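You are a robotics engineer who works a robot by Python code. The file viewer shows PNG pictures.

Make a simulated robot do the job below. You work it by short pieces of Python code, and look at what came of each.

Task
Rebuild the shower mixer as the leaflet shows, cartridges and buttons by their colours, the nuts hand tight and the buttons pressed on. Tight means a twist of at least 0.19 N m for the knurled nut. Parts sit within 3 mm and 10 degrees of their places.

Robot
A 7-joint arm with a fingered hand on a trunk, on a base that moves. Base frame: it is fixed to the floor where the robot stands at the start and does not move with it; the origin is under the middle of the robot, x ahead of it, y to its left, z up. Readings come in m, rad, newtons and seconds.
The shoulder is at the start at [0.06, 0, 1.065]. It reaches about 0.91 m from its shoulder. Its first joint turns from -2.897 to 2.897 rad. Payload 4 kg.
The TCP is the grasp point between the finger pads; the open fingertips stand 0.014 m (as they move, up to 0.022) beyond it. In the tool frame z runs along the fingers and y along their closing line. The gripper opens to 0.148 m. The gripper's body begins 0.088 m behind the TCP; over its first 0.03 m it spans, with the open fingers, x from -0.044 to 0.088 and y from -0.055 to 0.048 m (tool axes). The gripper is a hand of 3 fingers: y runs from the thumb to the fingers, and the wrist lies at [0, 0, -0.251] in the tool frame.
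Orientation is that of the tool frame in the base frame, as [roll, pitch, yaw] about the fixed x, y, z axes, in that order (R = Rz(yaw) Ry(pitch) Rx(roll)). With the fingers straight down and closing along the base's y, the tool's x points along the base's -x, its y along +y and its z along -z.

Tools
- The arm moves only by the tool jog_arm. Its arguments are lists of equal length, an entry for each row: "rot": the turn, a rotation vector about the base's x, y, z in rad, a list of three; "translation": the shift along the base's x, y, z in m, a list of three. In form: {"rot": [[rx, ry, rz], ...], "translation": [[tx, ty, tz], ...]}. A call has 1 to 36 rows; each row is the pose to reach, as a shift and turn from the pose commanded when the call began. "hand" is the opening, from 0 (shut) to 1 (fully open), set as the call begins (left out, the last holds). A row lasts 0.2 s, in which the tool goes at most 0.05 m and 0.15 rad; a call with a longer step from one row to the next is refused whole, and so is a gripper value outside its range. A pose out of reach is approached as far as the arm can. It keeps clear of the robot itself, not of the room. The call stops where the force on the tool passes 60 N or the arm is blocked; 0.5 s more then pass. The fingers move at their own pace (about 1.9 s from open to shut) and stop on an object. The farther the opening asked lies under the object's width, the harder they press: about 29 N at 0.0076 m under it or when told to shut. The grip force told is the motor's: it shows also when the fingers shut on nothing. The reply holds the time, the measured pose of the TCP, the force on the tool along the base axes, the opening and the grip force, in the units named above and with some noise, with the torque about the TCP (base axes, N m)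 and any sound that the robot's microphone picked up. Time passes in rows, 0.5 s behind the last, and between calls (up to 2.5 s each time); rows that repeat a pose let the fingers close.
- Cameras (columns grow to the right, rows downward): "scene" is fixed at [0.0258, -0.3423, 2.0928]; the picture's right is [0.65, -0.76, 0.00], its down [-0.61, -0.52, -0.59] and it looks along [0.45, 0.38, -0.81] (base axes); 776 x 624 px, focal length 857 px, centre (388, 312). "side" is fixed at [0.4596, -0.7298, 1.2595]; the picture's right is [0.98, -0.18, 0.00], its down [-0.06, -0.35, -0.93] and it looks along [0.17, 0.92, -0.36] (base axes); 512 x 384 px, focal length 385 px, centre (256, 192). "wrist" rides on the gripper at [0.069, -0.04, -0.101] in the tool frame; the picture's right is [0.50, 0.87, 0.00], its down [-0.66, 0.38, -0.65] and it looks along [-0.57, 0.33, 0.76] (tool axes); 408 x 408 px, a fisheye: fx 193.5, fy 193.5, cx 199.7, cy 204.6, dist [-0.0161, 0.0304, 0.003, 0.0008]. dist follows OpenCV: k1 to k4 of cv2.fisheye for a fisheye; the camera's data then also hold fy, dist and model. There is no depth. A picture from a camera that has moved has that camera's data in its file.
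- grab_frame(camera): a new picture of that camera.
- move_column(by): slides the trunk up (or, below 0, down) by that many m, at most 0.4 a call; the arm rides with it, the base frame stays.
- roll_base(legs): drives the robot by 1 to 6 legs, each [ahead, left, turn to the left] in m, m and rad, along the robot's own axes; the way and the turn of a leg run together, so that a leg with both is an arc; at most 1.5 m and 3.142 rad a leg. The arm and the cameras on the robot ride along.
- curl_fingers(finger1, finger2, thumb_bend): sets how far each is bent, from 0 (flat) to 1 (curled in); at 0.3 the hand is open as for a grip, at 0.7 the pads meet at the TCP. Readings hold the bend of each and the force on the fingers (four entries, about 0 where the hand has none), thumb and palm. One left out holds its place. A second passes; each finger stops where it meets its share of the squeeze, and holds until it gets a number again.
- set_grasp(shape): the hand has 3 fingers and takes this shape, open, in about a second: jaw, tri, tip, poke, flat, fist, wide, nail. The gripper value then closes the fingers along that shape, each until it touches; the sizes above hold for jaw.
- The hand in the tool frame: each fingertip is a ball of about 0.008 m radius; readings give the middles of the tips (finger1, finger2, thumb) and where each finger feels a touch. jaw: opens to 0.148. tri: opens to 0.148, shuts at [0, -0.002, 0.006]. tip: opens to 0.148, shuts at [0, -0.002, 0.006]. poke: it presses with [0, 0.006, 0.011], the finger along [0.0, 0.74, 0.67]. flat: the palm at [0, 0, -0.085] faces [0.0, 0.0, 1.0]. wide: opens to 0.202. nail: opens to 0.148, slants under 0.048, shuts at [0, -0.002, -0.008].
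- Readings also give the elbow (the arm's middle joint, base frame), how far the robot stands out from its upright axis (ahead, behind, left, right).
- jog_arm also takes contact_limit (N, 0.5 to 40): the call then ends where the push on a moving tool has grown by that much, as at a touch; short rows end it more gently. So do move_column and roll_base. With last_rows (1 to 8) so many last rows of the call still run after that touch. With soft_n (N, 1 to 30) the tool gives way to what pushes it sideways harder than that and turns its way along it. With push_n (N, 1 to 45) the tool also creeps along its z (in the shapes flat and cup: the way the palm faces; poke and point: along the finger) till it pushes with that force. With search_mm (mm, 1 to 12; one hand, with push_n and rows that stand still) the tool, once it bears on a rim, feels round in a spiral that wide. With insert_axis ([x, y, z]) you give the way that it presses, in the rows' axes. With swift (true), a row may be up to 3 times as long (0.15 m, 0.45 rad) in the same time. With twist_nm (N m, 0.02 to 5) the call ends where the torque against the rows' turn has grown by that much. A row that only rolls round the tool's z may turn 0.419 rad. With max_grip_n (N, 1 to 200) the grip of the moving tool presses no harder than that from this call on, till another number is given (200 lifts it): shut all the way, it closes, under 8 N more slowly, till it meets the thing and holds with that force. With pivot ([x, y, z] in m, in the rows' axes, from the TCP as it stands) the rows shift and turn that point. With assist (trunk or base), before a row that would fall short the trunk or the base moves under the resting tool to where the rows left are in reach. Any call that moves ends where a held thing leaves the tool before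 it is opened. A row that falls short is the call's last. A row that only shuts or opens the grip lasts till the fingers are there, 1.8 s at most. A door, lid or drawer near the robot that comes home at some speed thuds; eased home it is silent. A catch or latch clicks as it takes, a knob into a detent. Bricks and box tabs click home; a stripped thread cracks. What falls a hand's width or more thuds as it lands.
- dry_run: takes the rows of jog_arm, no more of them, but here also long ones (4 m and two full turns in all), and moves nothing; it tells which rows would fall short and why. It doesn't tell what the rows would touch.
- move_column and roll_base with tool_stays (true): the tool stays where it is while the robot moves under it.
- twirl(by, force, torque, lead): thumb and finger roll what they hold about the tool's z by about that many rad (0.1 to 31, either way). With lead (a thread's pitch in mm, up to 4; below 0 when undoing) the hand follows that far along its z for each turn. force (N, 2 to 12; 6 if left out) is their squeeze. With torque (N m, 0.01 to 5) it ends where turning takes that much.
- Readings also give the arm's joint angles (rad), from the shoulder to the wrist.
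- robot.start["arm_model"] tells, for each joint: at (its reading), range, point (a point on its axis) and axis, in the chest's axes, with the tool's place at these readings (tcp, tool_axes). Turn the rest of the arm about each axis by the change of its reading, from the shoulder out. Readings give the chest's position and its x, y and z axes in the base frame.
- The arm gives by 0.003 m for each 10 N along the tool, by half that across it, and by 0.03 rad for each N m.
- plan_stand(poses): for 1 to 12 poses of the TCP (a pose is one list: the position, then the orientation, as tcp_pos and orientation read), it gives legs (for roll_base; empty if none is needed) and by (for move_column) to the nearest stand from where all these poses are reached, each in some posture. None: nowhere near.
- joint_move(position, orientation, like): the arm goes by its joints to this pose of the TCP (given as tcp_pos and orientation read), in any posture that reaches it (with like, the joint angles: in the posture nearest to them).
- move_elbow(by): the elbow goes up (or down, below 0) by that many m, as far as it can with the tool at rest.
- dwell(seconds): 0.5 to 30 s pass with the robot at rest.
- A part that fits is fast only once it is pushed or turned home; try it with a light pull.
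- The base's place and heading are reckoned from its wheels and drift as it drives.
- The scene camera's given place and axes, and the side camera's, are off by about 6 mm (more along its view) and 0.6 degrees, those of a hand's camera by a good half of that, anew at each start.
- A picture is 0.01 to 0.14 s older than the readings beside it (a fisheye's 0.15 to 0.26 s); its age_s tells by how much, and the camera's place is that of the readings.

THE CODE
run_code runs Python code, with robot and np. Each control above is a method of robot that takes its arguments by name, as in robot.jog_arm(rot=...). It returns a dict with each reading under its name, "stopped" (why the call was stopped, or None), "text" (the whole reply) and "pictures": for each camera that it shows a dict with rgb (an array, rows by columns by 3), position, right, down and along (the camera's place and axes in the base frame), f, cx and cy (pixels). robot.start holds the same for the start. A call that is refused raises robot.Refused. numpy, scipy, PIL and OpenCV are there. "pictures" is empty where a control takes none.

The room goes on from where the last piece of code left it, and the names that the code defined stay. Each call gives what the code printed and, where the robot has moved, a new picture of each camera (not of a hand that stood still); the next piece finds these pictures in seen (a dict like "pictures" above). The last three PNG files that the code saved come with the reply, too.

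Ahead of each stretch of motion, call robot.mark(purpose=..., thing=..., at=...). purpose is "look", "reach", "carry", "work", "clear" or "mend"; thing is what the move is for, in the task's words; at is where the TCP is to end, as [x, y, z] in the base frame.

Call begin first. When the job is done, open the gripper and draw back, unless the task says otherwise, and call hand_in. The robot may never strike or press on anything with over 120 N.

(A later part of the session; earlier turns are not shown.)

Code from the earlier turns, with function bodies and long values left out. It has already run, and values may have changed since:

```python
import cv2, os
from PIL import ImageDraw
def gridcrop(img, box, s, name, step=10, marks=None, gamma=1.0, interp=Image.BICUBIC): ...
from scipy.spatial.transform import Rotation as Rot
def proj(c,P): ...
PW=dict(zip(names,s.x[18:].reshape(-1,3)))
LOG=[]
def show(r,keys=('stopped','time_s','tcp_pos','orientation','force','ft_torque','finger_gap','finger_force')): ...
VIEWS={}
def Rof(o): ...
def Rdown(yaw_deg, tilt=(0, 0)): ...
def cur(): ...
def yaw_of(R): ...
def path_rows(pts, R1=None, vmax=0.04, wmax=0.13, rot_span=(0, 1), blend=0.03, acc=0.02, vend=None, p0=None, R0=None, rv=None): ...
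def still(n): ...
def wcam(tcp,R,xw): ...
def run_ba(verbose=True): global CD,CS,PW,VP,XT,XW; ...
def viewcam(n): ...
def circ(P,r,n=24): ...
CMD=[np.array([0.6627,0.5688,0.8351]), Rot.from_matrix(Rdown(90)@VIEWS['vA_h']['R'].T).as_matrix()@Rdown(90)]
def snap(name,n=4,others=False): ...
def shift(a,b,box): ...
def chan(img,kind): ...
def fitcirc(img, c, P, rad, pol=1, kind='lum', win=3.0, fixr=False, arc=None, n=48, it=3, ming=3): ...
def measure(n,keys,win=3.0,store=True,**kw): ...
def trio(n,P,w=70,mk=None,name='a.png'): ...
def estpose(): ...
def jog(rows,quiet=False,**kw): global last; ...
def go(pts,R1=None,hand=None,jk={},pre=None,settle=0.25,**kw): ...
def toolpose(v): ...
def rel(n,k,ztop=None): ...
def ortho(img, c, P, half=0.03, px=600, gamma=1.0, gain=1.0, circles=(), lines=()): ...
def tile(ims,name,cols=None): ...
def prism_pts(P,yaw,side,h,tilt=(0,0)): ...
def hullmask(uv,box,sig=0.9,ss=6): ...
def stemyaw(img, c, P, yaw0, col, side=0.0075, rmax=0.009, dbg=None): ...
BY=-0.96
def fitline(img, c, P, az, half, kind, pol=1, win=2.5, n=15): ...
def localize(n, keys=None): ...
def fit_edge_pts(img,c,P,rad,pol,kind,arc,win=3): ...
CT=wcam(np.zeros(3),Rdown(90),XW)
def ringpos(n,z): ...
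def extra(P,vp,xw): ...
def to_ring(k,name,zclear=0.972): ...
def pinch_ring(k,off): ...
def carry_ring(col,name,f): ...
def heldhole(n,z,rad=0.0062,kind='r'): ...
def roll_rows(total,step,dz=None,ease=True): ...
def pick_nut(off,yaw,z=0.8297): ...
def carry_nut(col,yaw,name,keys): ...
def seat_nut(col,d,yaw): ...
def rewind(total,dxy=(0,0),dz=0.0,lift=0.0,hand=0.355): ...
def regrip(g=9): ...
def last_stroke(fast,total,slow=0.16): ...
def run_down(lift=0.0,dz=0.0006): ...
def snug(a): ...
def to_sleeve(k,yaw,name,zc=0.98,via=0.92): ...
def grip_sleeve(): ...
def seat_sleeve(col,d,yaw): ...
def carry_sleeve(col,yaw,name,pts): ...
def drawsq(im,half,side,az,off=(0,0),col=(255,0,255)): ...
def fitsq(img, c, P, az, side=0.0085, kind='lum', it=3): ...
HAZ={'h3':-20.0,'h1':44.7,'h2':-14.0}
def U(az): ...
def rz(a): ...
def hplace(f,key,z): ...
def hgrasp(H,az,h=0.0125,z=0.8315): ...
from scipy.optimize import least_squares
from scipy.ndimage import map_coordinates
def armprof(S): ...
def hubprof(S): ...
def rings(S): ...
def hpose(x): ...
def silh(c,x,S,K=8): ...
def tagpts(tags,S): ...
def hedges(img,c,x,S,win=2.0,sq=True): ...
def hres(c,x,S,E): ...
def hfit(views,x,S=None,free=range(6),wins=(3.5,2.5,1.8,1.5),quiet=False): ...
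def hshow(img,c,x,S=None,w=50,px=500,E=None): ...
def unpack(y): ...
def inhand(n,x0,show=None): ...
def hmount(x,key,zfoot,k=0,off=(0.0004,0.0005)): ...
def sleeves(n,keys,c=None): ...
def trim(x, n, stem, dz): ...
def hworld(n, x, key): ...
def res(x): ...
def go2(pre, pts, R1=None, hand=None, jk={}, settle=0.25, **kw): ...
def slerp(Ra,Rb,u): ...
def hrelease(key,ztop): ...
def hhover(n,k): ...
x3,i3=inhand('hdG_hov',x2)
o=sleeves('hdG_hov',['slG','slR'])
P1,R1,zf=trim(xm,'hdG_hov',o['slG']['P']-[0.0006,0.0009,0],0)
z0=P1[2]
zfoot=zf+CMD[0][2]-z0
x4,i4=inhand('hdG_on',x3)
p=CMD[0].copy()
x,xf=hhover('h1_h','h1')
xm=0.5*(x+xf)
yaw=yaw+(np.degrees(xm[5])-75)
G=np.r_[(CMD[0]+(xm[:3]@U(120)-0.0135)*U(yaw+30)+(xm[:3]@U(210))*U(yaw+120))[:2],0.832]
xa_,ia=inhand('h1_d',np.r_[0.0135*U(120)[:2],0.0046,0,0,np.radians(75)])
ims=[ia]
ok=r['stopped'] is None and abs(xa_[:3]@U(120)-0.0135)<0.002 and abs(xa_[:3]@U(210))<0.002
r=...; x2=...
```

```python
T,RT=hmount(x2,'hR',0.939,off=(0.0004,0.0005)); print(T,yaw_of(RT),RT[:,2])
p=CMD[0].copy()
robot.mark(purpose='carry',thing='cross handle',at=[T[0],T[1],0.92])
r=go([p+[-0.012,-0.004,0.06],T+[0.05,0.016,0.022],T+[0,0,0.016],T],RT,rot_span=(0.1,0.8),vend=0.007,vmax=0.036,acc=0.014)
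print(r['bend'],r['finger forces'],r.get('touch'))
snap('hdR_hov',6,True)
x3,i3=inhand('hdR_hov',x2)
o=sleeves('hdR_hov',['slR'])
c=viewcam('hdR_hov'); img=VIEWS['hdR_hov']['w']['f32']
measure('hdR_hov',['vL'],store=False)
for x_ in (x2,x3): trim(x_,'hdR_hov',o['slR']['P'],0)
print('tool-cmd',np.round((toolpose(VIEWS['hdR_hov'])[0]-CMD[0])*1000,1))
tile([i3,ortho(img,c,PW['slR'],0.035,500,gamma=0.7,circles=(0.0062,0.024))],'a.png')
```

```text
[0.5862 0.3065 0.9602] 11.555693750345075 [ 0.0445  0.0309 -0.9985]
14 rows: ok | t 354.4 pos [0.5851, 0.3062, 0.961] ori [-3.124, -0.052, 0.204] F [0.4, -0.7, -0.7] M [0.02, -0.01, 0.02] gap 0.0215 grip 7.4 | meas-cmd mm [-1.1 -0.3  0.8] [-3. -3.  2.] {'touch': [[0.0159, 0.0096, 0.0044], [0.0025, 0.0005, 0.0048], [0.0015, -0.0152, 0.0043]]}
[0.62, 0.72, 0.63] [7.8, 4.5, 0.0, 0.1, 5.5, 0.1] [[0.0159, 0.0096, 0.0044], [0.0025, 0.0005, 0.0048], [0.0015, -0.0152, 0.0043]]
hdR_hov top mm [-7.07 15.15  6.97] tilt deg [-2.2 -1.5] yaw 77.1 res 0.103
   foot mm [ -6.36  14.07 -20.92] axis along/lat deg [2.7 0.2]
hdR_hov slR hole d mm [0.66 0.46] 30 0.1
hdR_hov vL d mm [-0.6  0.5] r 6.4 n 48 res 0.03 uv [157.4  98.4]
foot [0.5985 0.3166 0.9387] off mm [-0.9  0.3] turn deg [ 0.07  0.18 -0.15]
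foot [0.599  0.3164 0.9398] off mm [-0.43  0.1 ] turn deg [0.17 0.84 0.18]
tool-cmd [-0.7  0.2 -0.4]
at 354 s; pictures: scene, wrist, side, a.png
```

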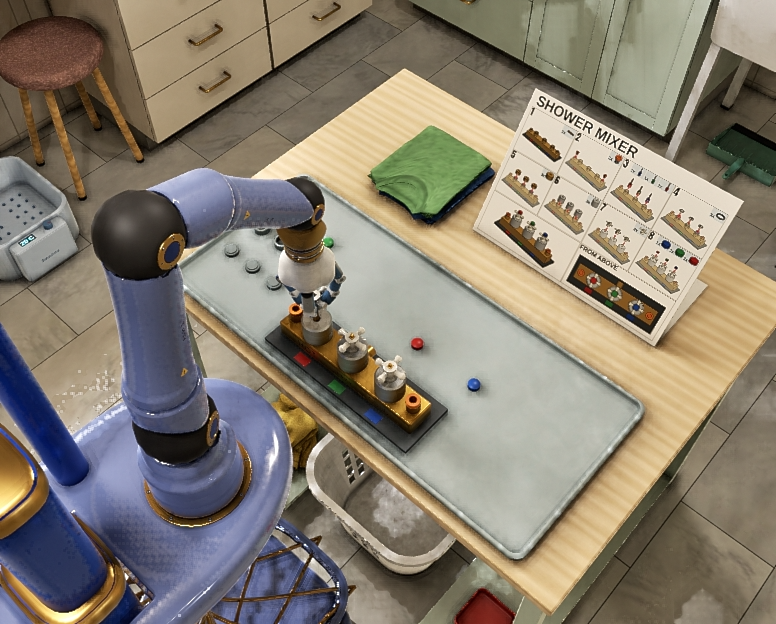

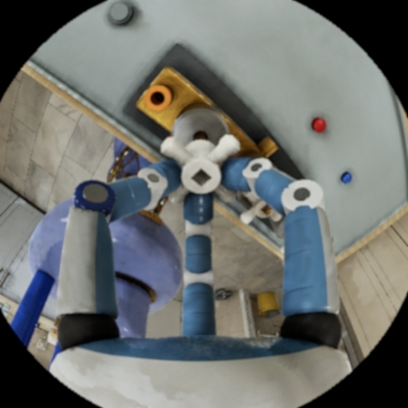

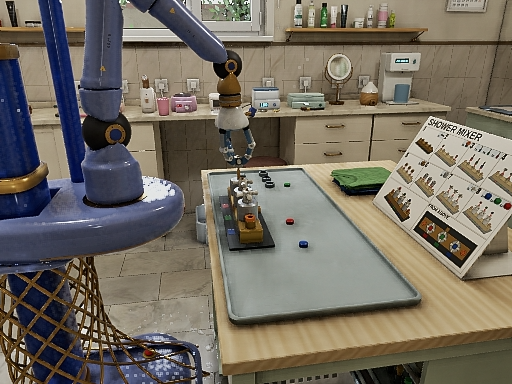

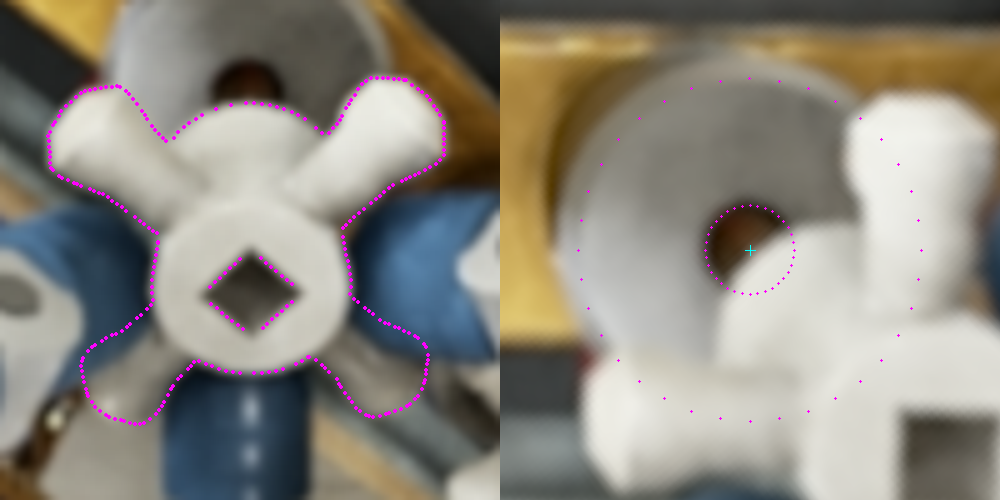

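```python
xm=0.3*x2+0.7*x3
P1,R1,zf=trim(xm,'hdR_hov',o['slR']['P']-[0.0003,0.0,0],0)
z0=P1[2]
r=go([P1+[0,0,-0.004],P1+[0,0,0.8945-zf]],R1,jk=dict(contact_limit=5),vmax=0.004,settle=0,rot_span=(0,0.1),blend=0.001)
zfoot=zf+CMD[0][2]-z0
print('foot z',zfoot,r['bend'],r['finger forces'],r.get('touch'))
if zfoot<0.905:
    robot.mark(purpose='work',thing='cross handle',at=(CMD[0]-[0,0,0.002]).tolist())
    r=jog(still(4),push_n=7); print(r['bend'],r['finger forces'],r.get('touch'))
snap('hdR_on',6,True)
x4,i4=inhand('hdR_on',x3); hworld('hdR_on',x4,'hR')
trio('hdR_on',np.r_[PW['hR'][:2],0.92],60)
```

```text
foot [0.5988 0.3165 0.9394] off mm [-0.27  0.16] turn deg [0.14 0.64 0.08]
12 rows: stopped in row 12: the force on the tool changed by as much  | t 357.6 pos [0.5872, 0.3074, 0.9198] ori [-3.114, -0.048, 0.205] F [0.3, 0.8, 0.9] M [0.0, 0.04, -0.01] gap 0.0198 grip 9.7 | meas-cmd mm [0.5 1.1 0.8] [ 3. -8.  2.] {'touch': [[0.0143, 0.0104, 0.0047], [0.001, 0.001, 0.0032], [-0.0002, -0.0139, 0.0038]]}
foot z 0.8981448633389575 [0.63, 0.72, 0.63] [8.0, 6.1, 0.0, 0.0, 7.0, 0.0] [[0.0143, 0.0104, 0.0047], [0.001, 0.001, 0.0032], [-0.0002, -0.0139, 0.0038]]
4 rows: ok | t 358.6 pos [0.5877, 0.307, 0.9194] ori [-3.112, -0.05, 0.203] F [-0.4, 0.2, 5.5] M [0.02, -0.02, 0.01] gap 0.0194 grip 9.1 | meas-cmd mm [1.  0.7 2.1] [  6. -10.   0.] {'mean force': [-0.05, 0.28, 4.53], 'touch': [[0.0153, 0.0084, 0.0041], [0.0018, 0.0008, 0.0039], [0.0005, -0.0137, 0.0038]]}
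[0.63, 0.73, 0.63] [9.1, 7.8, 0.0, 0.1, 7.5, 0.0] [[0.0153, 0.0084, 0.0041], [0.0018, 0.0008, 0.0039], [0.0005, -0.0137, 0.0038]]
hdR_on top mm [-6.62 15.05  8.75] tilt deg [-2.4 -0.9] yaw 77.1 res 0.144
   foot mm [ -6.16  13.9  -19.14] axis along/lat deg [ 2.5 -0.4]
hdR_on top by size [0.6003 0.3163 0.9278] top on the stem axis [0.5993 0.3153 0.9254] axis deg [-0.3 -0.8] yaw -1.1
at 359 s; pictures: scene, wrist, side, a.png
```

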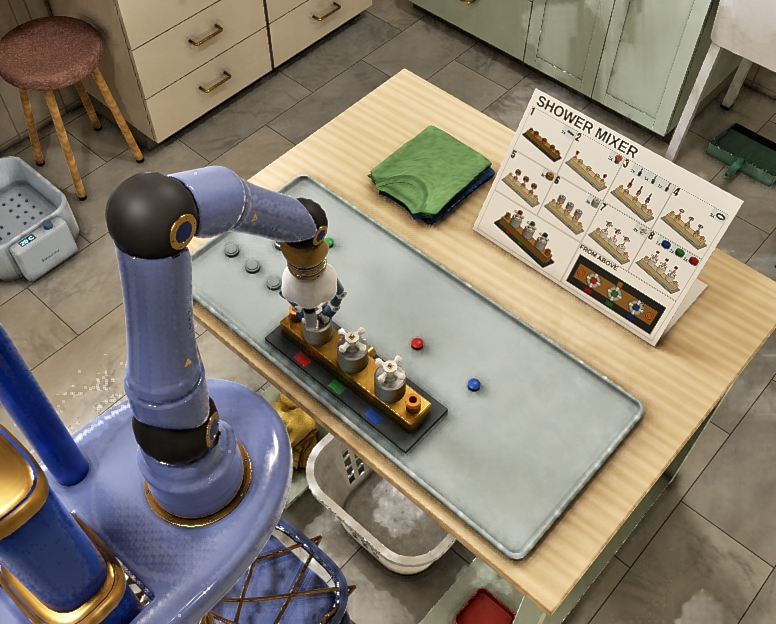

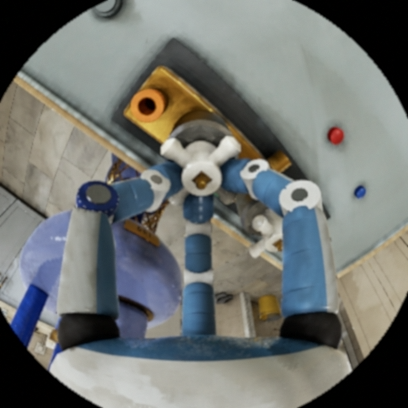

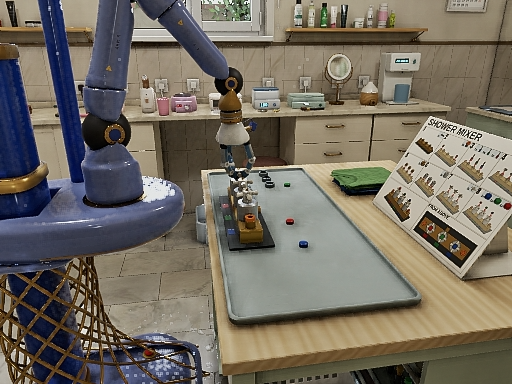

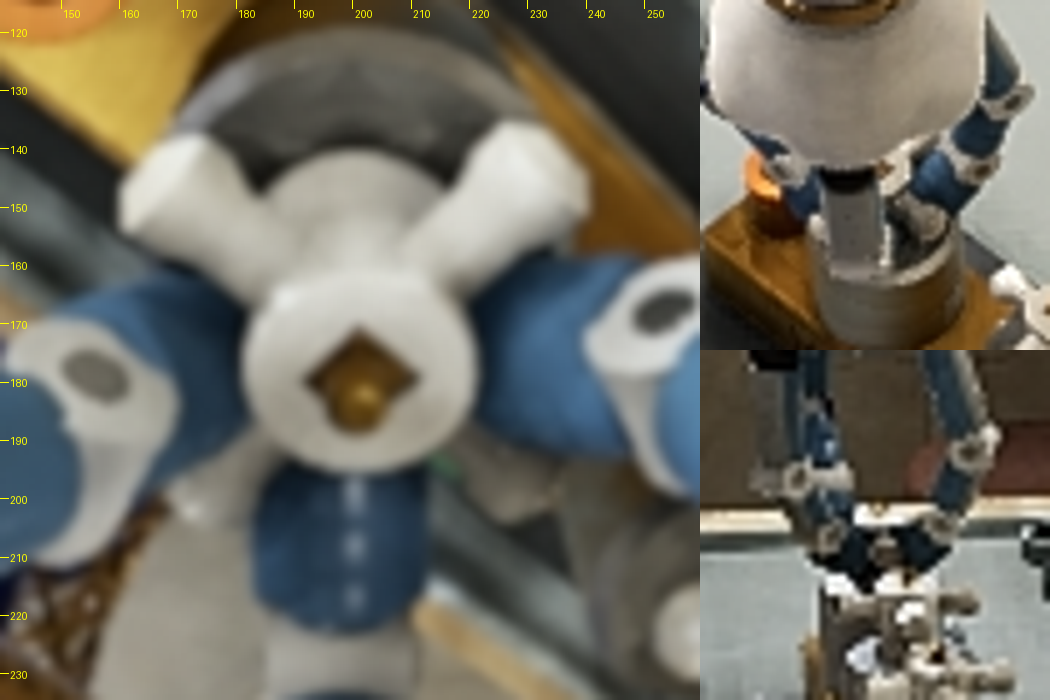

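```python
cands=[]
for n,V in VIEWS.items():
    try: c=viewcam(n)
    except Exception as e: continue
    for k in ['bR','bG','bB']:
        u=proj(c,PW[k])[0]; d=PW[k]-c['t']
        if np.linalg.norm(u-[200,204])<195 and np.linalg.norm(d)<0.2:
            cands.append((round(float(np.linalg.norm(d)),3),n,k,np.round(u),round(np.degrees(np.arccos(-d[2]/np.linalg.norm(d))))))
cands.sort(key=lambda x:x[0])
for c_ in cands[:30]: print(c_)
ims=[]
for d,n,k,u,a in cands[:24]:
    u=u.astype(int); im=gridcrop(VIEWS[n]['w']['rgb'],(u[0]-26,u[1]-26,u[0]+26,u[1]+26),5,None,step=0); ImageDraw.Draw(im).text((5,5),'%s %s %d'%(n,k,a),fill=(255,255,0)); ims.append(im)
tile(ims,'a.png',6)
for L in LOG:
    if L['shape']=='nail': print(L['time_s'],L['tcp_pos'],L['force'],L['finger_gap'],L['finger_force'],L['fingertips'],L.get('touch'))
```

```text
(0.126, 'r2_d', 'bR', array([52., 85.]), 40)
(0.126, 'h1_d', 'bG', array([112.,  53.]), 23)
(0.126, 'h1_g', 'bG', array([113.,  53.]), 23)
(0.134, 'h1_l', 'bG', array([120.,  53.]), 21)
(0.135, 'sl2_d', 'bR', array([139.,  97.]), 19)
(0.148, 'h1_h', 'bG', array([127.,  53.]), 19)
(0.159, 'vB_d', 'bG', array([330., 143.]), 42)
(0.171, 'cG_g', 'bG', array([260., 197.]), 42)
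(0.172, 'cG_d', 'bG', array([259., 195.]), 42)
(0.184, 'sl2_d', 'bB', array([227., 220.]), 46)
(0.187, 'sl3_d', 'bR', array([ 30., 110.]), 47)
(0.189, 'nG_t1', 'bR', array([125.,  28.]), 22)
(0.19, 'sl3_d', 'bB', array([125., 214.]), 48)
(0.192, 'sB_on', 'bR', array([299.,  52.]), 27)
(0.192, 'now', 'bR', array([299.,  52.]), 27)
(0.195, 'nB_t5', 'bR', array([91., 64.]), 29)
(0.196, 'r1_g', 'bR', array([138., 274.]), 64)
(0.199, 'cR_d', 'bG', array([254., 230.]), 51)
68.5 [0.7245, 0.2966, 0.8245] [-0.9, -0.2, 0.0] 0.0513 0.0 [[0.027, 0.0155, -0.0084], [-0.0268, 0.0157, -0.0081], [-0.0002, -0.032, -0.0057]] None
70.5 [0.7265, 0.2952, 0.804] [-0.4, -0.3, 0.6] 0.0384 8.3 [[0.0179, 0.0113, -0.0109], [-0.0193, 0.011, -0.0109], [0.0001, -0.0263, -0.0097]] None
72.8 [0.7268, 0.2952, 0.8037] [0.4, -1.4, 2.9] 0.0304 5.1 [[0.0194, 0.0096, -0.0087], [-0.0182, 0.0101, -0.0094], [0.0007, -0.0233, -0.009]] [[0.013, 0.009, -0.0056], [-0.0128, 0.0086, -0.006], [0.0, -0.0187, -0.0064]]
75.9 [0.598, 0.3166, 0.942] [0.4, -0.7, -0.1] 0.03 5.4 [[0.0175, 0.0097, -0.0088], [-0.0187, 0.0094, -0.0086], [0.0007, -0.0233, -0.009]] [[0.0127, 0.009, -0.0037], [-0.0146, 0.0092, -0.0036], [-0.0008, -0.0191, -0.0021]]
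77.6 [0.5989, 0.3174, 0.8907] [1.0, 0.3, 0.3] 0.0296 5.1 [[0.0175, 0.0097, -0.0088], [-0.0187, 0.0094, -0.0086], [-0.0008, -0.0237, -0.0082]] [[0.0135, 0.0098, -0.0039], [-0.0129, 0.0092, -0.0038], [-0.0011, -0.0184, -0.0022]]
79.6 [0.601, 0.3161, 0.8779] [0.9, -0.5, 0.3] 0.0296 4.9 [[0.0186, 0.0102, -0.0084], [-0.0179, 0.0111, -0.0087], [-0.0001, -0.0237, -0.0097]] [[0.0128, 0.0079, -0.004], [-0.0132, 0.0093, -0.0035], [-0.001, -0.0189, -0.0028]]
84.1 [0.8264, 0.1604, 0.8157] [0.4, 0.2, 0.3] 0.0474 0.1 [[0.0258, 0.0142, -0.0069], [-0.0262, 0.0147, -0.0087], [0.0004, -0.0311, -0.0085]] None
85.7 [0.8299, 0.1612, 0.8057] [-1.0, -0.2, 3.0] 0.0443 0.0 [[0.0259, 0.0159, -0.0084], [-0.0262, 0.0147, -0.0087], [-0.0001, -0.0296, -0.0087]] [[0.0238, 0.0111, 0.0003], [-0.0221, 0.014, -0.0004], [0.0005, -0.0289, -0.0001]]
87.2 [0.8302, 0.1612, 0.8055] [1.0, -0.6, 0.9] 0.0299 4.8 [[0.0199, 0.011, -0.0084], [-0.0197, 0.0111, -0.0091], [-0.0001, -0.0221, -0.009]] [[0.0155, 0.0069, -0.0043], [-0.0156, 0.0079, -0.0049], [0.0008, -0.0158, -0.0056]]
91.5 [0.5985, 0.2305, 0.8892] [0.1, -0.6, 0.2] 0.0277 5.0 [[0.0195, 0.0101, -0.0075], [-0.0189, 0.0095, -0.0081], [-0.001, -0.0228, -0.0081]] [[0.0157, 0.0053, -0.0015], [-0.0162, 0.0059, -0.0013], [0.0044, -0.0181, -0.001]]
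93.3 [0.5974, 0.2314, 0.8786] [0.0, 0.4, 0.2] 0.0278 5.0 [[0.0195, 0.0101, -0.0075], [-0.0189, 0.0095, -0.0081], [0.0005, -0.0218, -0.0073]] [[0.0151, 0.0037, -0.0009], [-0.0161, 0.006, -0.0011], [0.0028, -0.0173, -0.0004]]
98.0 [0.7402, -0.0915, 0.8139] [0.0, -0.5, -0.2] 0.0475 0.1 [[0.0272, 0.0145, -0.008], [-0.0272, 0.015, -0.0079], [-0.0003, -0.0317, -0.0077]] None
99.6 [0.7413, -0.0905, 0.8061] [0.4, 0.5, 1.4] 0.0476 0.0 [[0.0272, 0.0145, -0.008], [-0.0272, 0.015, -0.0079], [-0.0003, -0.0317, -0.0077]] [[0.0229, 0.013, -0.0004], None, [-0.0001, -0.0307, -0.0006]]
101.3 [0.7415, -0.0905, 0.8056] [1.7, 0.1, 5.1] 0.0299 4.6 [[0.0184, 0.0105, -0.0084], [-0.0194, 0.0115, -0.0091], [-0.0001, -0.0225, -0.0093]] [[0.0144, 0.0097, -0.004], [-0.0139, 0.0072, -0.006], [-0.0018, -0.0171, -0.0051]]
106.0 [0.5977, 0.1457, 0.8879] [0.6, 0.8, 0.8] 0.0287 3.6 [[0.0182, 0.0101, -0.0086], [-0.0192, 0.0099, -0.0081], [0.0, -0.0236, -0.008]] [[0.0128, 0.0091, -0.0027], [-0.0138, 0.0083, -0.0007], [-0.002, -0.0173, -0.0027]]
107.9 [0.5965, 0.1462, 0.8784] [0.7, -1.1, 1.2] 0.0291 4.7 [[0.0188, 0.0107, -0.0086], [-0.0188, 0.0104, -0.0088], [0.0, -0.0236, -0.008]] [[0.0131, 0.0085, -0.0021], [-0.0138, 0.008, -0.0016], [-0.0021, -0.0185, -0.0033]]
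112.1 [0.6357, -0.1535, 0.8844] [-0.8, -1.8, 0.3] 0.047 0.1 [[0.0276, 0.0153, -0.0084], [-0.0258, 0.0146, -0.0078], [-0.0007, -0.0299, -0.0082]] None
at 359 s; pictures: a.png
```

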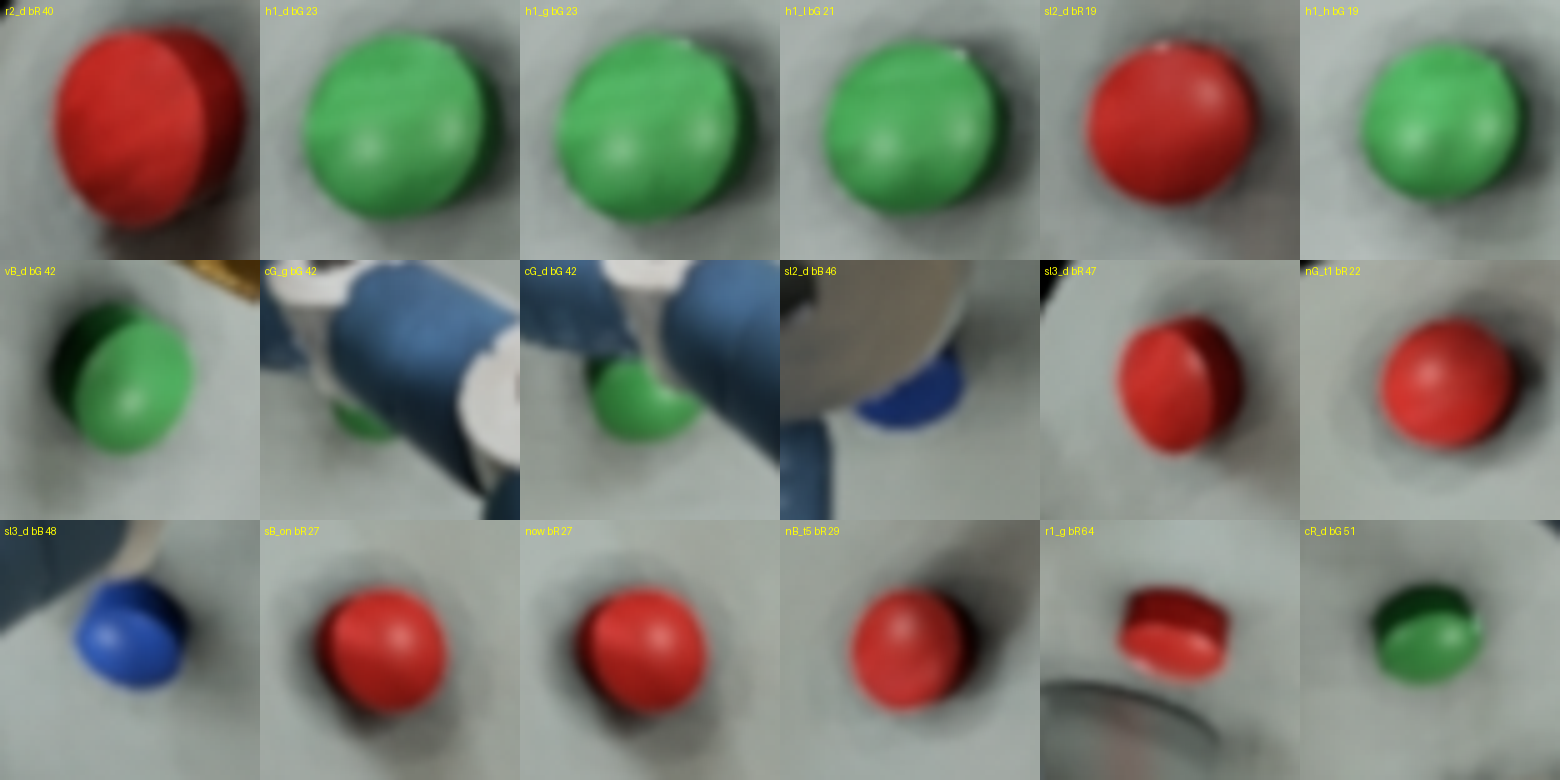

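```python
BS=dict(R=11.0,h=8.0,d=2.0)
def bprof(S): 
    a=np.array([1,0.8,0.55,0.3,0.02]); return np.vstack([[0,S['R']],np.c_[S['h']+S['d']*(1-a**2),S['R']*a]])/1000
PH2=np.linspace(0,2*np.pi,90,endpoint=False)
def bpts(S): return np.vstack([np.c_[r*np.cos(PH2),r*np.sin(PH2),0*PH2+z] for z,r in bprof(S)])
def bpose(x): return x[:3],Rot.from_rotvec([x[3],x[4],0]).as_matrix()
def bchan(I,col):
    r,g,b=I[...,0],I[...,1],I[...,2]
    return {'R':r-0.5*(g+b),'G':g-0.5*(r+b),'B':b-0.5*(r+g)}[col]
def bedges(img,c,x,S,col,win=2.0,rim=True):
    t,R=bpose(x); X=bpts(S); q=proj(c,X@R.T+t); h=cv2.convexHull(q.astype(np.float32),returnPoints=False)[:,0]
    T=q[np.roll(h,-1)]-q[np.roll(h,1)]; N=np.c_[T[:,1],-T[:,0]]; N/=np.linalg.norm(N,axis=1)[:,None]; N*=np.sign(np.sum(N*(q[h]-q.mean(0)),1))[:,None]
    idx=list(h); kind=[0]*len(h)
    if rim:   # the near part of the top rim: bright top, darker side
        d=R.T@(c['t']-t); az=np.arctan2(d[1],d[0]); j=np.where(np.cos(PH2-az)>0.45)[0]
        if np.hypot(d[0],d[1])/abs(d[2])>0.45:
            T=q[90+(j+1)%90]-q[90+(j-1)%90]; n=np.c_[T[:,1],-T[:,0]]; n/=np.linalg.norm(n,axis=1)[:,None]; n*=np.sign(np.sum(n*(q[90+j]-q[90:180].mean(0)),1))[:,None]
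            idx+=list(90+j); kind+=[1]*len(j); N=np.vstack([N,n])
    idx=np.array(idx); kind=np.array(kind); s=np.arange(-win-2,win+2.01,0.1); Q=q[idx][:,None,:]+N[:,None,:]*s[None,:,None]-0.5
    I=np.stack([map_coordinates(img[...,k],[Q[...,1],Q[...,0]],order=3,mode='nearest') for k in range(3)],-1)
    I=(np.clip(I,0,255)/255)**1.0*255
    dI=I[:,:-10]-I[:,10:]; g=np.linalg.norm(dI,axis=-1); g=np.where(kind[:,None]==1,np.maximum(dI.sum(-1),0)/1.7,g)[:,15:-15]; ss=s[20:-20]
    j=g.argmax(1); gm=g.max(1); r_=np.arange(len(j)); ins=I[r_,j+20-18]; out=I[r_,j+20+18]
    sat=bchan(ins,col)/(ins.sum(-1)/3+10)
    ok=(j>0)&(j<len(ss)-1)&(gm>6)&(sat>(0.25 if col!='B' else 0.65))
    blue=(out[:,2]-out[:,0]>12)&(kind==0)
    W=np.minimum(gm/25,1)*ok*np.where(blue,0.3,1)
    return idx,N,q[idx]+N*ss[j][:,None],W
def bres(c,x,S,E):
    idx,N,e,W=E; t,R=bpose(x); return W*np.sum((proj(c,bpts(S)[idx]@R.T+t)-e)*N,1)
def bfit(views,x,col,free=(0,1),wins=(3.5,2.5,1.5,1.5),S=None,quiet=False,prior=None):
    S=S or BS; x=np.array(x,float); free=list(free); sc=np.array([1e-3]*3+[0.03]*2)[free]
    for w in wins:
        Es=[bedges(img,c,x,S,col,w) for img,c in views]
        def res(y):
            z=x.copy(); z[free]=y; return np.concatenate([bres(v[1],z,S,E) for v,E in zip(views,Es)]+([] if prior is None else [prior(z)]))
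        so=least_squares(res,x[free],x_scale=sc,loss='cauchy',f_scale=0.3 if w<2 else 0.6); x[free]=so.x
    if not quiet: print('foot mm',np.round(x[:3]*1000,2),'tilt deg',np.round(np.degrees(x[3:5]),1),'res',round(float(np.median(np.abs(so.fun[so.fun!=0]))),3))
    return x
def bshow(img,c,x,col,w=26,px=390):
    t,R=bpose(x); E=bedges(img,c,x,BS,col); q=proj(c,bpts(BS)[E[0]]@R.T+t); m=np.round(q.mean(0)).astype(int)
    return gridcrop(np.clip(img,0,255).astype(np.uint8),(m[0]-w,m[1]-w,m[0]+w,m[1]+w),px/(2*w),None,step=0,marks=q[::2]-0.5)
ZF=0.8065
cal=[]
for n,k in [('r2_d','bR'),('h1_d','bG'),('h1_l','bG'),('sl2_d','bR'),('vB_d','bG'),('sl3_d','bR'),('sl3_d','bB'),('now','bR'),('r1_g','bR'),('cR_d','bG'),('nG_t1','bR'),('hdB_push','bB')]:
    c=viewcam(n); img=VIEWS[n]['w']['f32']; print(n,k,end=' '); x=bfit([(img,c)],np.r_[PW[k][:2],ZF,0,0],k[1]); cal.append((n,k,img,c,x))
y=np.r_[11,8,2,np.concatenate([v[4][:2]*1000 for v in cal])]
def unp(y): return dict(R=y[0],h=y[1],d=y[2]),[np.r_[a/1000,ZF,0,0] for a in y[3:].reshape(-1,2)]
for w in (2.5,2,1.5,1.5):
    S,xs=unp(y); Es=[bedges(v[2],v[3],x,S,v[1][1],w) for v,x in zip(cal,xs)]
    so=least_squares(lambda y:np.concatenate([bres(v[3],x,unp(y)[0],E) for v,x,E in zip(cal,unp(y)[1],Es)]+[[(y[2]-2)*0.3]]),y,loss='cauchy',f_scale=0.4); y=so.x
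BS,xs=unp(y); print(BS)
for v,x in zip(cal,xs): print(v[0],v[1],np.round(x[:2],4))
tile([bshow(v[2],v[3],x,v[1][1],px=260) for v,x in zip(cal,xs)],'a.png',6)
```

```text
r2_d bR foot mm [718.94 187.69 806.5 ] tilt deg [0. 0.] res 0.105
h1_d bG foot mm [785.91 473.51 806.5 ] tilt deg [0. 0.] res 0.243
h1_l bG foot mm [785.61 473.77 806.5 ] tilt deg [0. 0.] res 0.224
sl2_d bR foot mm [719.07 188.37 806.5 ] tilt deg [0. 0.] res 0.101
vB_d bG foot mm [787.11 473.83 806.5 ] tilt deg [0. 0.] res 0.109
sl3_d bR foot mm [718.28 187.97 806.5 ] tilt deg [0. 0.] res 0.104
sl3_d bB foot mm [717.67  58.45 806.5 ] tilt deg [0. 0.] res 0.102
now bR foot mm [719.49 187.57 806.5 ] tilt deg [0. 0.] res 0.183
r1_g bR foot mm [719.68 187.53 806.5 ] tilt deg [0. 0.] res 0.185
cR_d bG foot mm [786.55 472.6  806.5 ] tilt deg [0. 0.] res 0.108
nG_t1 bR foot mm [718.25 185.82 806.5 ] tilt deg [0. 0.] res 0.103
hdB_push bB foot mm [718.38  57.42 806.5 ] tilt deg [0. 0.] res 0.098
{'R': np.float64(10.937352704185884), 'h': np.float64(8.31190675317162), 'd': np.float64(2.0)}
r2_d bR [0.7191 0.1878]
h1_d bG [0.786  0.4735]
h1_l bG [0.7857 0.4737]
sl2_d bR [0.7191 0.1884]
vB_d bG [0.7868 0.4738]
sl3_d bR [0.7185 0.1879]
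sl3_d bB [0.7179 0.0586]
now bR [0.7194 0.1876]
r1_g bR [0.7196 0.1879]
cR_d bG [0.7865 0.4728]
nG_t1 bR [0.7182 0.1858]
hdB_push bB [0.7183 0.0576]
at 359 s; pictures: a.png
```

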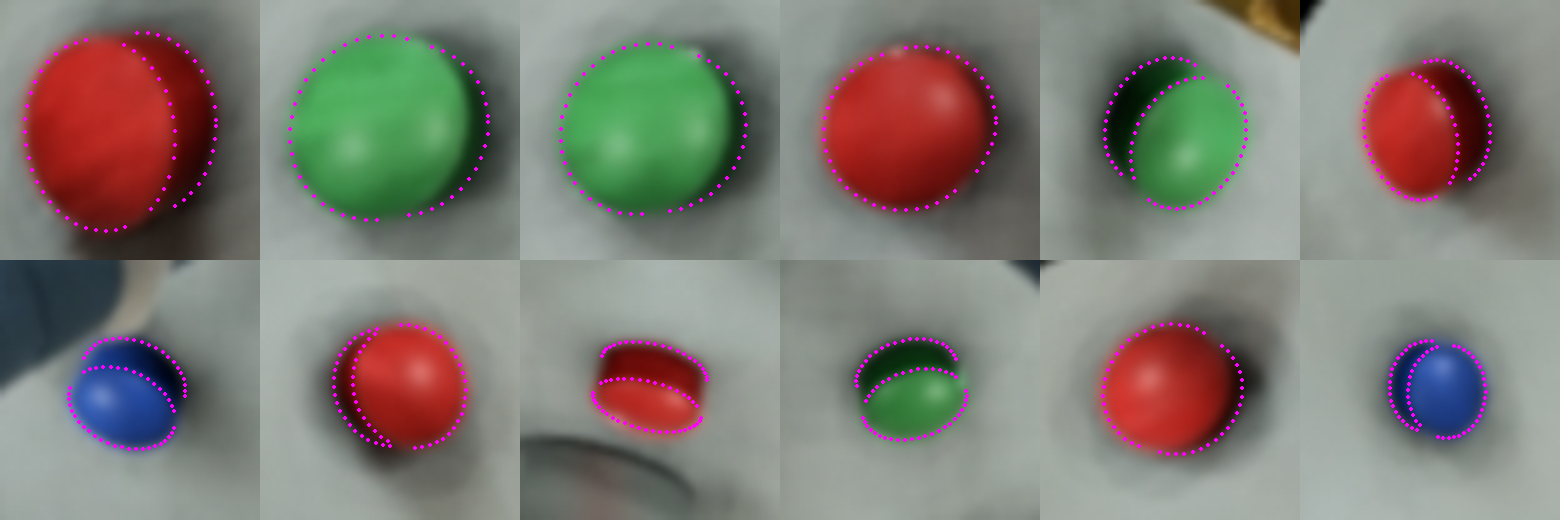

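```python
PW['bR']=np.array([0.7191,0.1878,0.8148]); PW['bG']=np.array([0.7862,0.4735,0.8148]); PW['bB']=np.array([0.7181,0.0582,0.8148])
YB=14.0
p=CMD[0].copy(); Bq=PW['bG'][:2]+[0.0004,0.0005]
robot.mark(purpose='reach',thing='green button',at=[Bq[0],Bq[1],0.805])
r=go([np.r_[p[:2],0.975],np.r_[Bq+[-0.015,-0.012],0.905],np.r_[Bq,0.872]],Rdown(YB),hand=0.285,pre=[[0,0,0.0015],[0,0,0.005]],rot_span=(0.18,0.85),vend=0.014,acc=0.016,blend=0.025)
r=robot.set_grasp(shape='nail'); last=r; print(r['finger_gap'],r['shape'],r['stopped'])
zs=np.array([0.869,0.864,0.858,0.851,0.844,0.836,0.828,0.821,0.817,0.816])-0.872
r=jog(dict(translation=[[0,0,float(z)] for z in zs],rot=[[0,0,0]]*len(zs)),hand=0.225)
print(r['fingertips'])
snap('bG_h',6,True); V=VIEWS['bG_h']; img=V['w']['f32']
zt=ZF-(V['tcp'][2]-0.0012)
x=bfit([(img,CT)],np.r_[0,0,zt,0,0],'G',wins=(5,3.5,2.5,1.5,1.5))
xf=bfit([(img,CT)],x,'G',free=range(5),wins=(1.5,1.5))
tile([bshow(img,CT,x,'G',w=50,px=600)],'a.png')
```

```text
13 rows: ok | t 361.6 pos [0.7868, 0.4739, 0.8719] ori [3.138, -0.002, 0.248] F [0.0, 0.7, -0.3] M [0.0, 0.01, 0.01] gap 0.0415 grip 0.1 | meas-cmd mm [ 0.2 -0.1 -0.1] [-3. -3.  4.] {}
0.1397 nail None
10 rows: ok | t 365.1 pos [0.786, 0.4747, 0.8159] ori [3.138, -0.004, 0.248] F [-1.2, 0.3, 0.1] M [-0.02, -0.04, 0.0] gap 0.0351 grip 0.0 | meas-cmd mm [-0.6  0.7 -0.1] [-3. -5.  4.] {}
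[[0.0219, 0.0117, -0.0088], [-0.0212, 0.0121, -0.008], [0.0002, -0.0286, -0.007]]
foot mm [ 1.3  -1.02 -8.2 ] tilt deg [0. 0.] res 0.101
foot mm [ 1.03 -0.53 -7.47] tilt deg [0.2 0.3] res 0.095
at 365 s; pictures: scene, wrist, side, a.png
```

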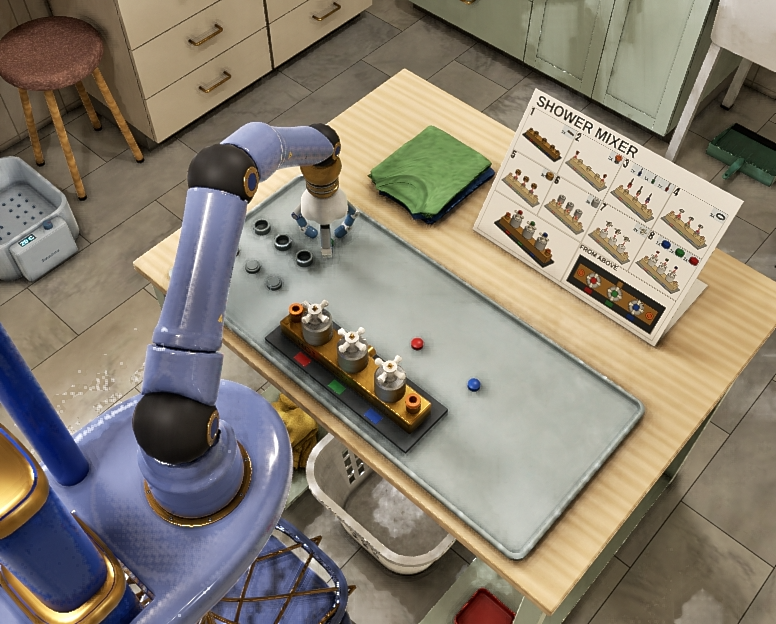

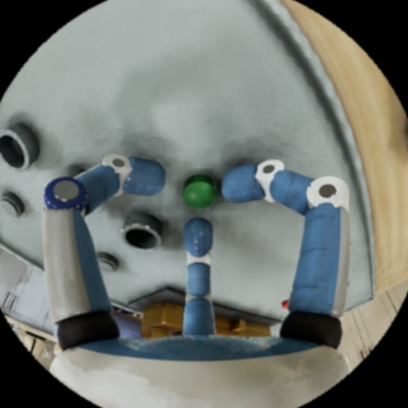

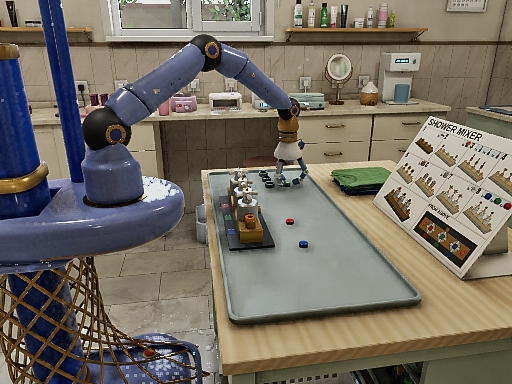

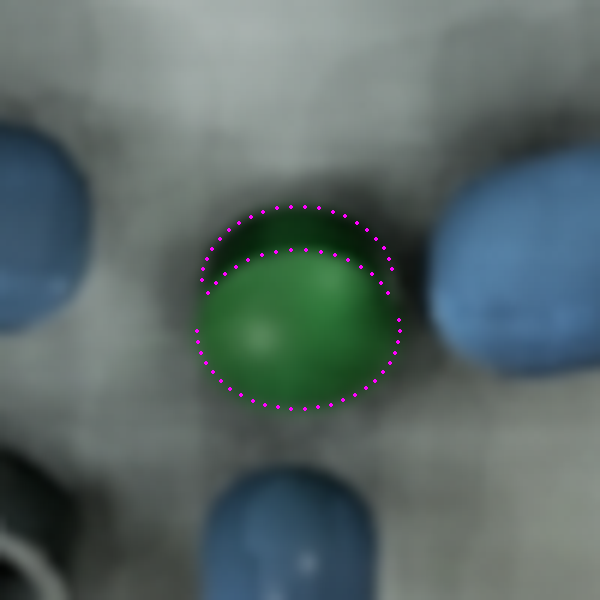

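```python
def bpick(x,col,name,grip=6):
    yaw=yaw_of(CMD[1]); d=rz(yaw-90)@np.r_[x[:2],0]-0.0008*U(yaw+90)
    P=np.r_[(CMD[0]+d)[:2],0.803]
    r=go([P+[0,0,0.008],P],Rdown(yaw),jk=dict(contact_limit=3),vmax=0.004,settle=0,blend=0.002)
    r=jog(still(5),hand=0,max_grip_n=grip,push_n=3)
    print(r['bend'],r['finger forces'],r['fingertips'],r.get('touch'))
    snap(name+'_g',4); img=VIEWS[name+'_g']['w']['f32']
    xg=bfit([(img,CT)],np.r_[0,0,0.001,0,0],col,free=range(5),wins=(4,3,2,1.5,1.5))
    return r,xg,bshow(img,CT,xg,col,w=40,px=500)
r,xg,ig=bpick(0.5*(x+xf),'G','bG'); ig.save('a.png')
```

```text
4 rows: stopped in row 4: the force on the tool changed by as much a | t 366.6 pos [0.7862, 0.4723, 0.805] ori [3.138, -0.004, 0.248] F [0.3, -0.7, 1.6] M [0.0, -0.02, -0.02] gap 0.0337 grip 0.0 | meas-cmd mm [-0.1  0.4  0.8] [-3. -5.  4.] {'touch': [None, [-0.0193, 0.0072, -0.0011], None]}
5 rows: ok | t 368.6 pos [0.7854, 0.473, 0.8042] ori [3.141, -0.005, 0.249] F [-0.5, 0.1, 4.1] M [0.03, 0.0, -0.04] gap 0.0204 grip 5.8 | meas-cmd mm [-0.9  1.1  1.7] [ 1. -5.  5.] {'mean force': [0.0, -0.02, 2.03], 'touch': [[0.0115, 0.0053, -0.0081], [-0.0086, 0.0042, -0.0077], [-0.001, -0.0141, -0.0067]]}
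[0.71, 0.71, 0.58] [5.3, 4.6, 0.0, 0.0, 6.0, 0.0] [[0.0142, 0.0079, -0.0093], [-0.0141, 0.0086, -0.0098], [0.0005, -0.0181, -0.0096]] [[0.0115, 0.0053, -0.0081], [-0.0086, 0.0042, -0.0077], [-0.001, -0.0141, -0.0067]]
foot mm [-1.3   1.39  5.54] tilt deg [ 0.3 -1.2] res 0.083
at 369 s; pictures: scene, wrist, side, a.png
```

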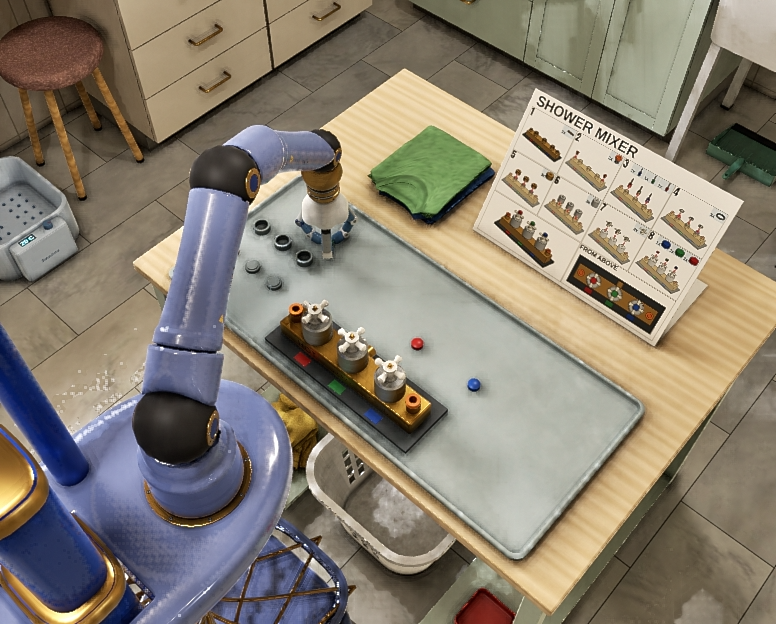

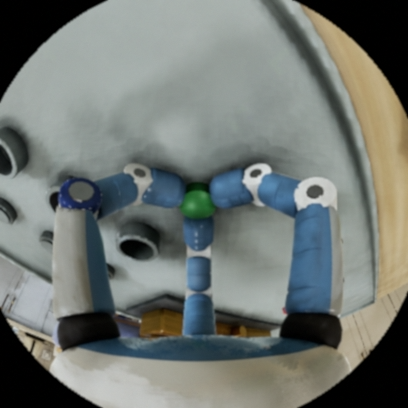

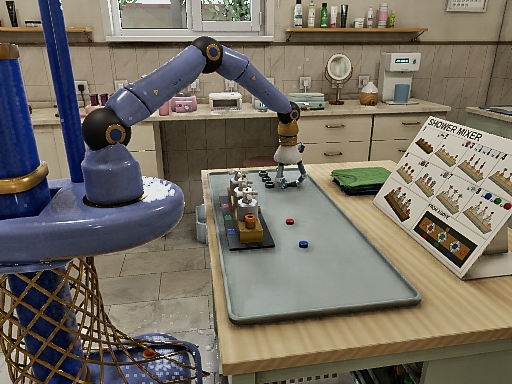

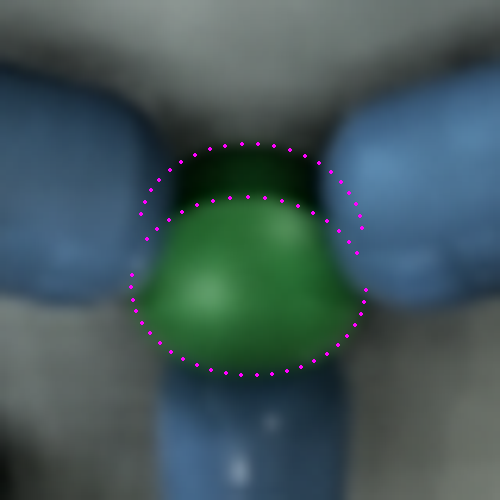

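```python
def bcarry(xg,key,col,name,zh=0.9365):
    off=rz(YB-90)@np.r_[xg[:2],0]
    T=np.r_[PW[key][:2]-off[:2]+[0.0005,0.0005],zh]; p=CMD[0].copy(); d=(T-p)[:2]; L=np.linalg.norm(d); u=np.r_[d/L,0]
    robot.mark(purpose='carry',thing={'R':'red','G':'green','B':'blue'}[col]+' button',at=[T[0],T[1],0.924])
    sx=0.05/max(abs(u[0]),0.45)
    r=go([p+[0,0,0.075]+u*0.006,np.r_[(T-u*min(sx,0.6*L))[:2],0.962],T+[0,0,0.018],T],Rdown(YB),pre=[[0,0,.004],[0,0,.012],[0,0,.02]],vend=0.007,vmax=0.036,acc=0.014)
    print(r['finger forces'],r['fingertips'],r.get('touch'))
    snap(name,6,True); img=VIEWS[name]['w']['f32']
    x=bfit([(img,CT)],xg,col,free=range(5),wins=(3,2,1.5,1.5))
    return r,x
xg2=np.r_[-0.0008,0.0005,0.0043,0,0]
r,xh=bcarry(xg2,'hG','G','bG_hov')
V=VIEWS['bG_hov']; img=V['w']['f32']; c=viewcam('bG_hov')
xw,E=hfit([(img,c,False)],np.r_[PW['hG'][:2],0.927,0,0,np.radians(BY)],free=[0,1,5],wins=(3,2,1.5))
tile([bshow(img,CT,xh,'G',w=50,px=600),hshow(img,c,xw,w=50,px=600)],'a.png')
```

```text
18 rows: ok | t 372.5 pos [0.5969, 0.2313, 0.9378] ori [3.141, -0.003, 0.249] F [-0.9, -0.6, -0.9] M [0.02, -0.03, -0.01] gap 0.0191 grip 5.7 | meas-cmd mm [-0.7  1.   1.3] [ 0. -3.  5.] {'touch': [[0.0103, 0.0049, -0.0094], [-0.0091, 0.0047, -0.0072], [0.0006, -0.0113, -0.0092]]}
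[4.1, 3.6, 0.1, 0.0, 4.6, 0.1] [[0.0142, 0.0079, -0.0093], [-0.0137, 0.0082, -0.0083], [0.0005, -0.0181, -0.0096]] [[0.0103, 0.0049, -0.0094], [-0.0091, 0.0047, -0.0072], [0.0006, -0.0113, -0.0092]]
foot mm [-1.49  1.42  4.79] tilt deg [ 0.1 -0.3] res 0.099
top mm [598.62 232.15 927.  ] tilt deg [0. 0.] yaw 0.4 res 0.219
at 373 s; pictures: scene, wrist, side, a.png
```

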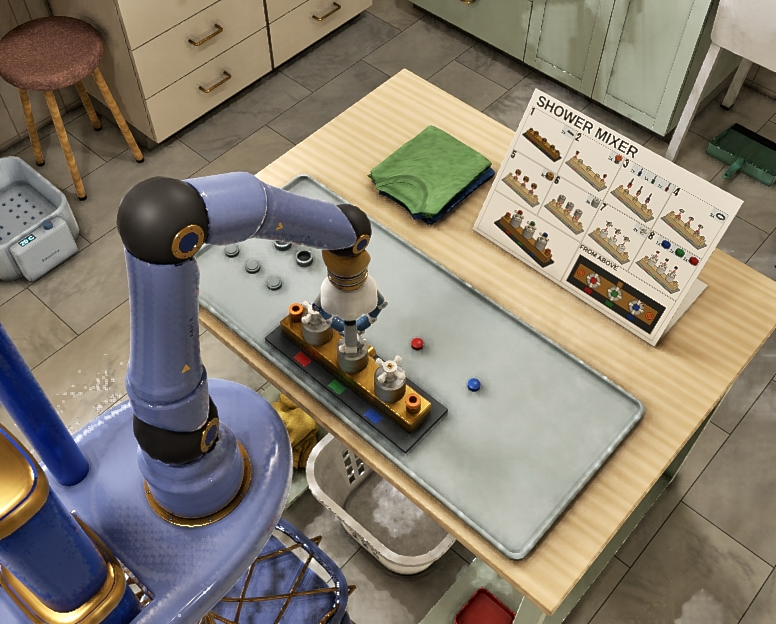

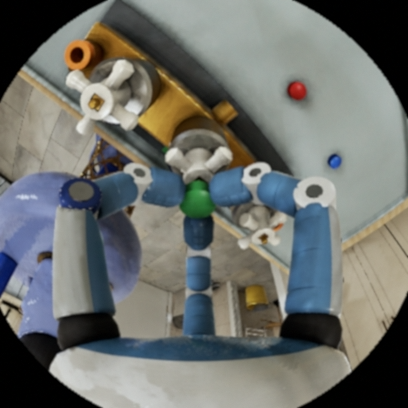

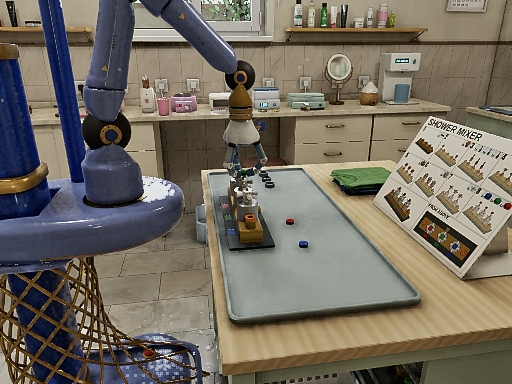

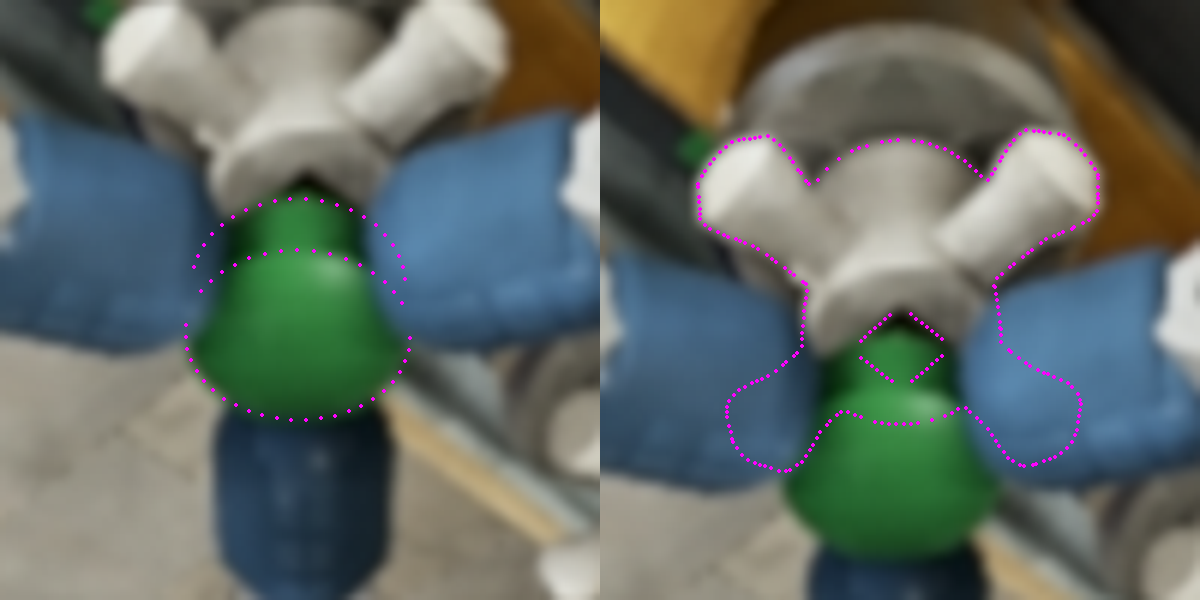

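```python
def balign(n,key,xb):
    V=VIEWS[n]; img=V['w']['f32']; c=viewcam(n); t,R=toolpose(V); M=R@Rdown(90).T
    x0=np.r_[PW[key][:2],0.927,0,0,np.radians(BY)]
    xa,E=hfit([(img,c,False)],x0,free=[0,1,5],wins=(3,2,1.5),quiet=True); xz,E=hfit([(img,c,False)],xa,free=[0,1,2,5],wins=(2,1.5,1.5),quiet=True)
    foot=t+M@xb[:3]
    print('button foot',np.round(foot,4),'| handle fixed z',np.round(xa[:3],4),'free z',np.round(xz[:3],4),'yaw',np.degrees(xz[5]).round(1))
    print('handle - foot mm: fixed',np.round((xa[:2]-foot[:2])*1000,2),'free',np.round((xz[:2]-foot[:2])*1000,2),'by command',np.round((PW[key][:2]-(CMD[0]+M@xb[:3]-[0.0005,0.0004,0])[:2])*1000,2),'tool-cmd',np.round((t-CMD[0])*1000,1))
    return xa[:2]-foot[:2],xz[:2]-foot[:2],PW[key][:2]-(CMD[0]+M@xb[:3]-[0.0005,0.0004,0])[:2]
xb=np.r_[-0.00115,0.0008,0.004,0,0]
da,dz,dc=balign('bG_hov','hG',xb)
xr,E=hfit([(img,c,False)],np.r_[PW['hR'][:2],0.927,0,0,np.radians(BY)],free=[0,1,2,5],wins=(3,2,1.5))
tile([hshow(img,c,xr,w=50,px=600),ortho(img,c,np.r_[xr[:2],0.927],0.016,600,circles=(0.003,))],'a.png')
```

```text
button foot [0.5977 0.2325 0.9405] | handle fixed z [0.5986 0.2322 0.927 ] free z [0.5991 0.2325 0.9282] yaw 0.5
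handle - foot mm: fixed [ 0.92 -0.39] free [ 1.36 -0.02] by command [-0.18 -0.52] tool-cmd [-0.4  0.9 -0. ]
top mm [599.56 316.6  926.93] tilt deg [0. 0.] yaw -1.0 res 0.202
at 373 s; pictures: a.png
```

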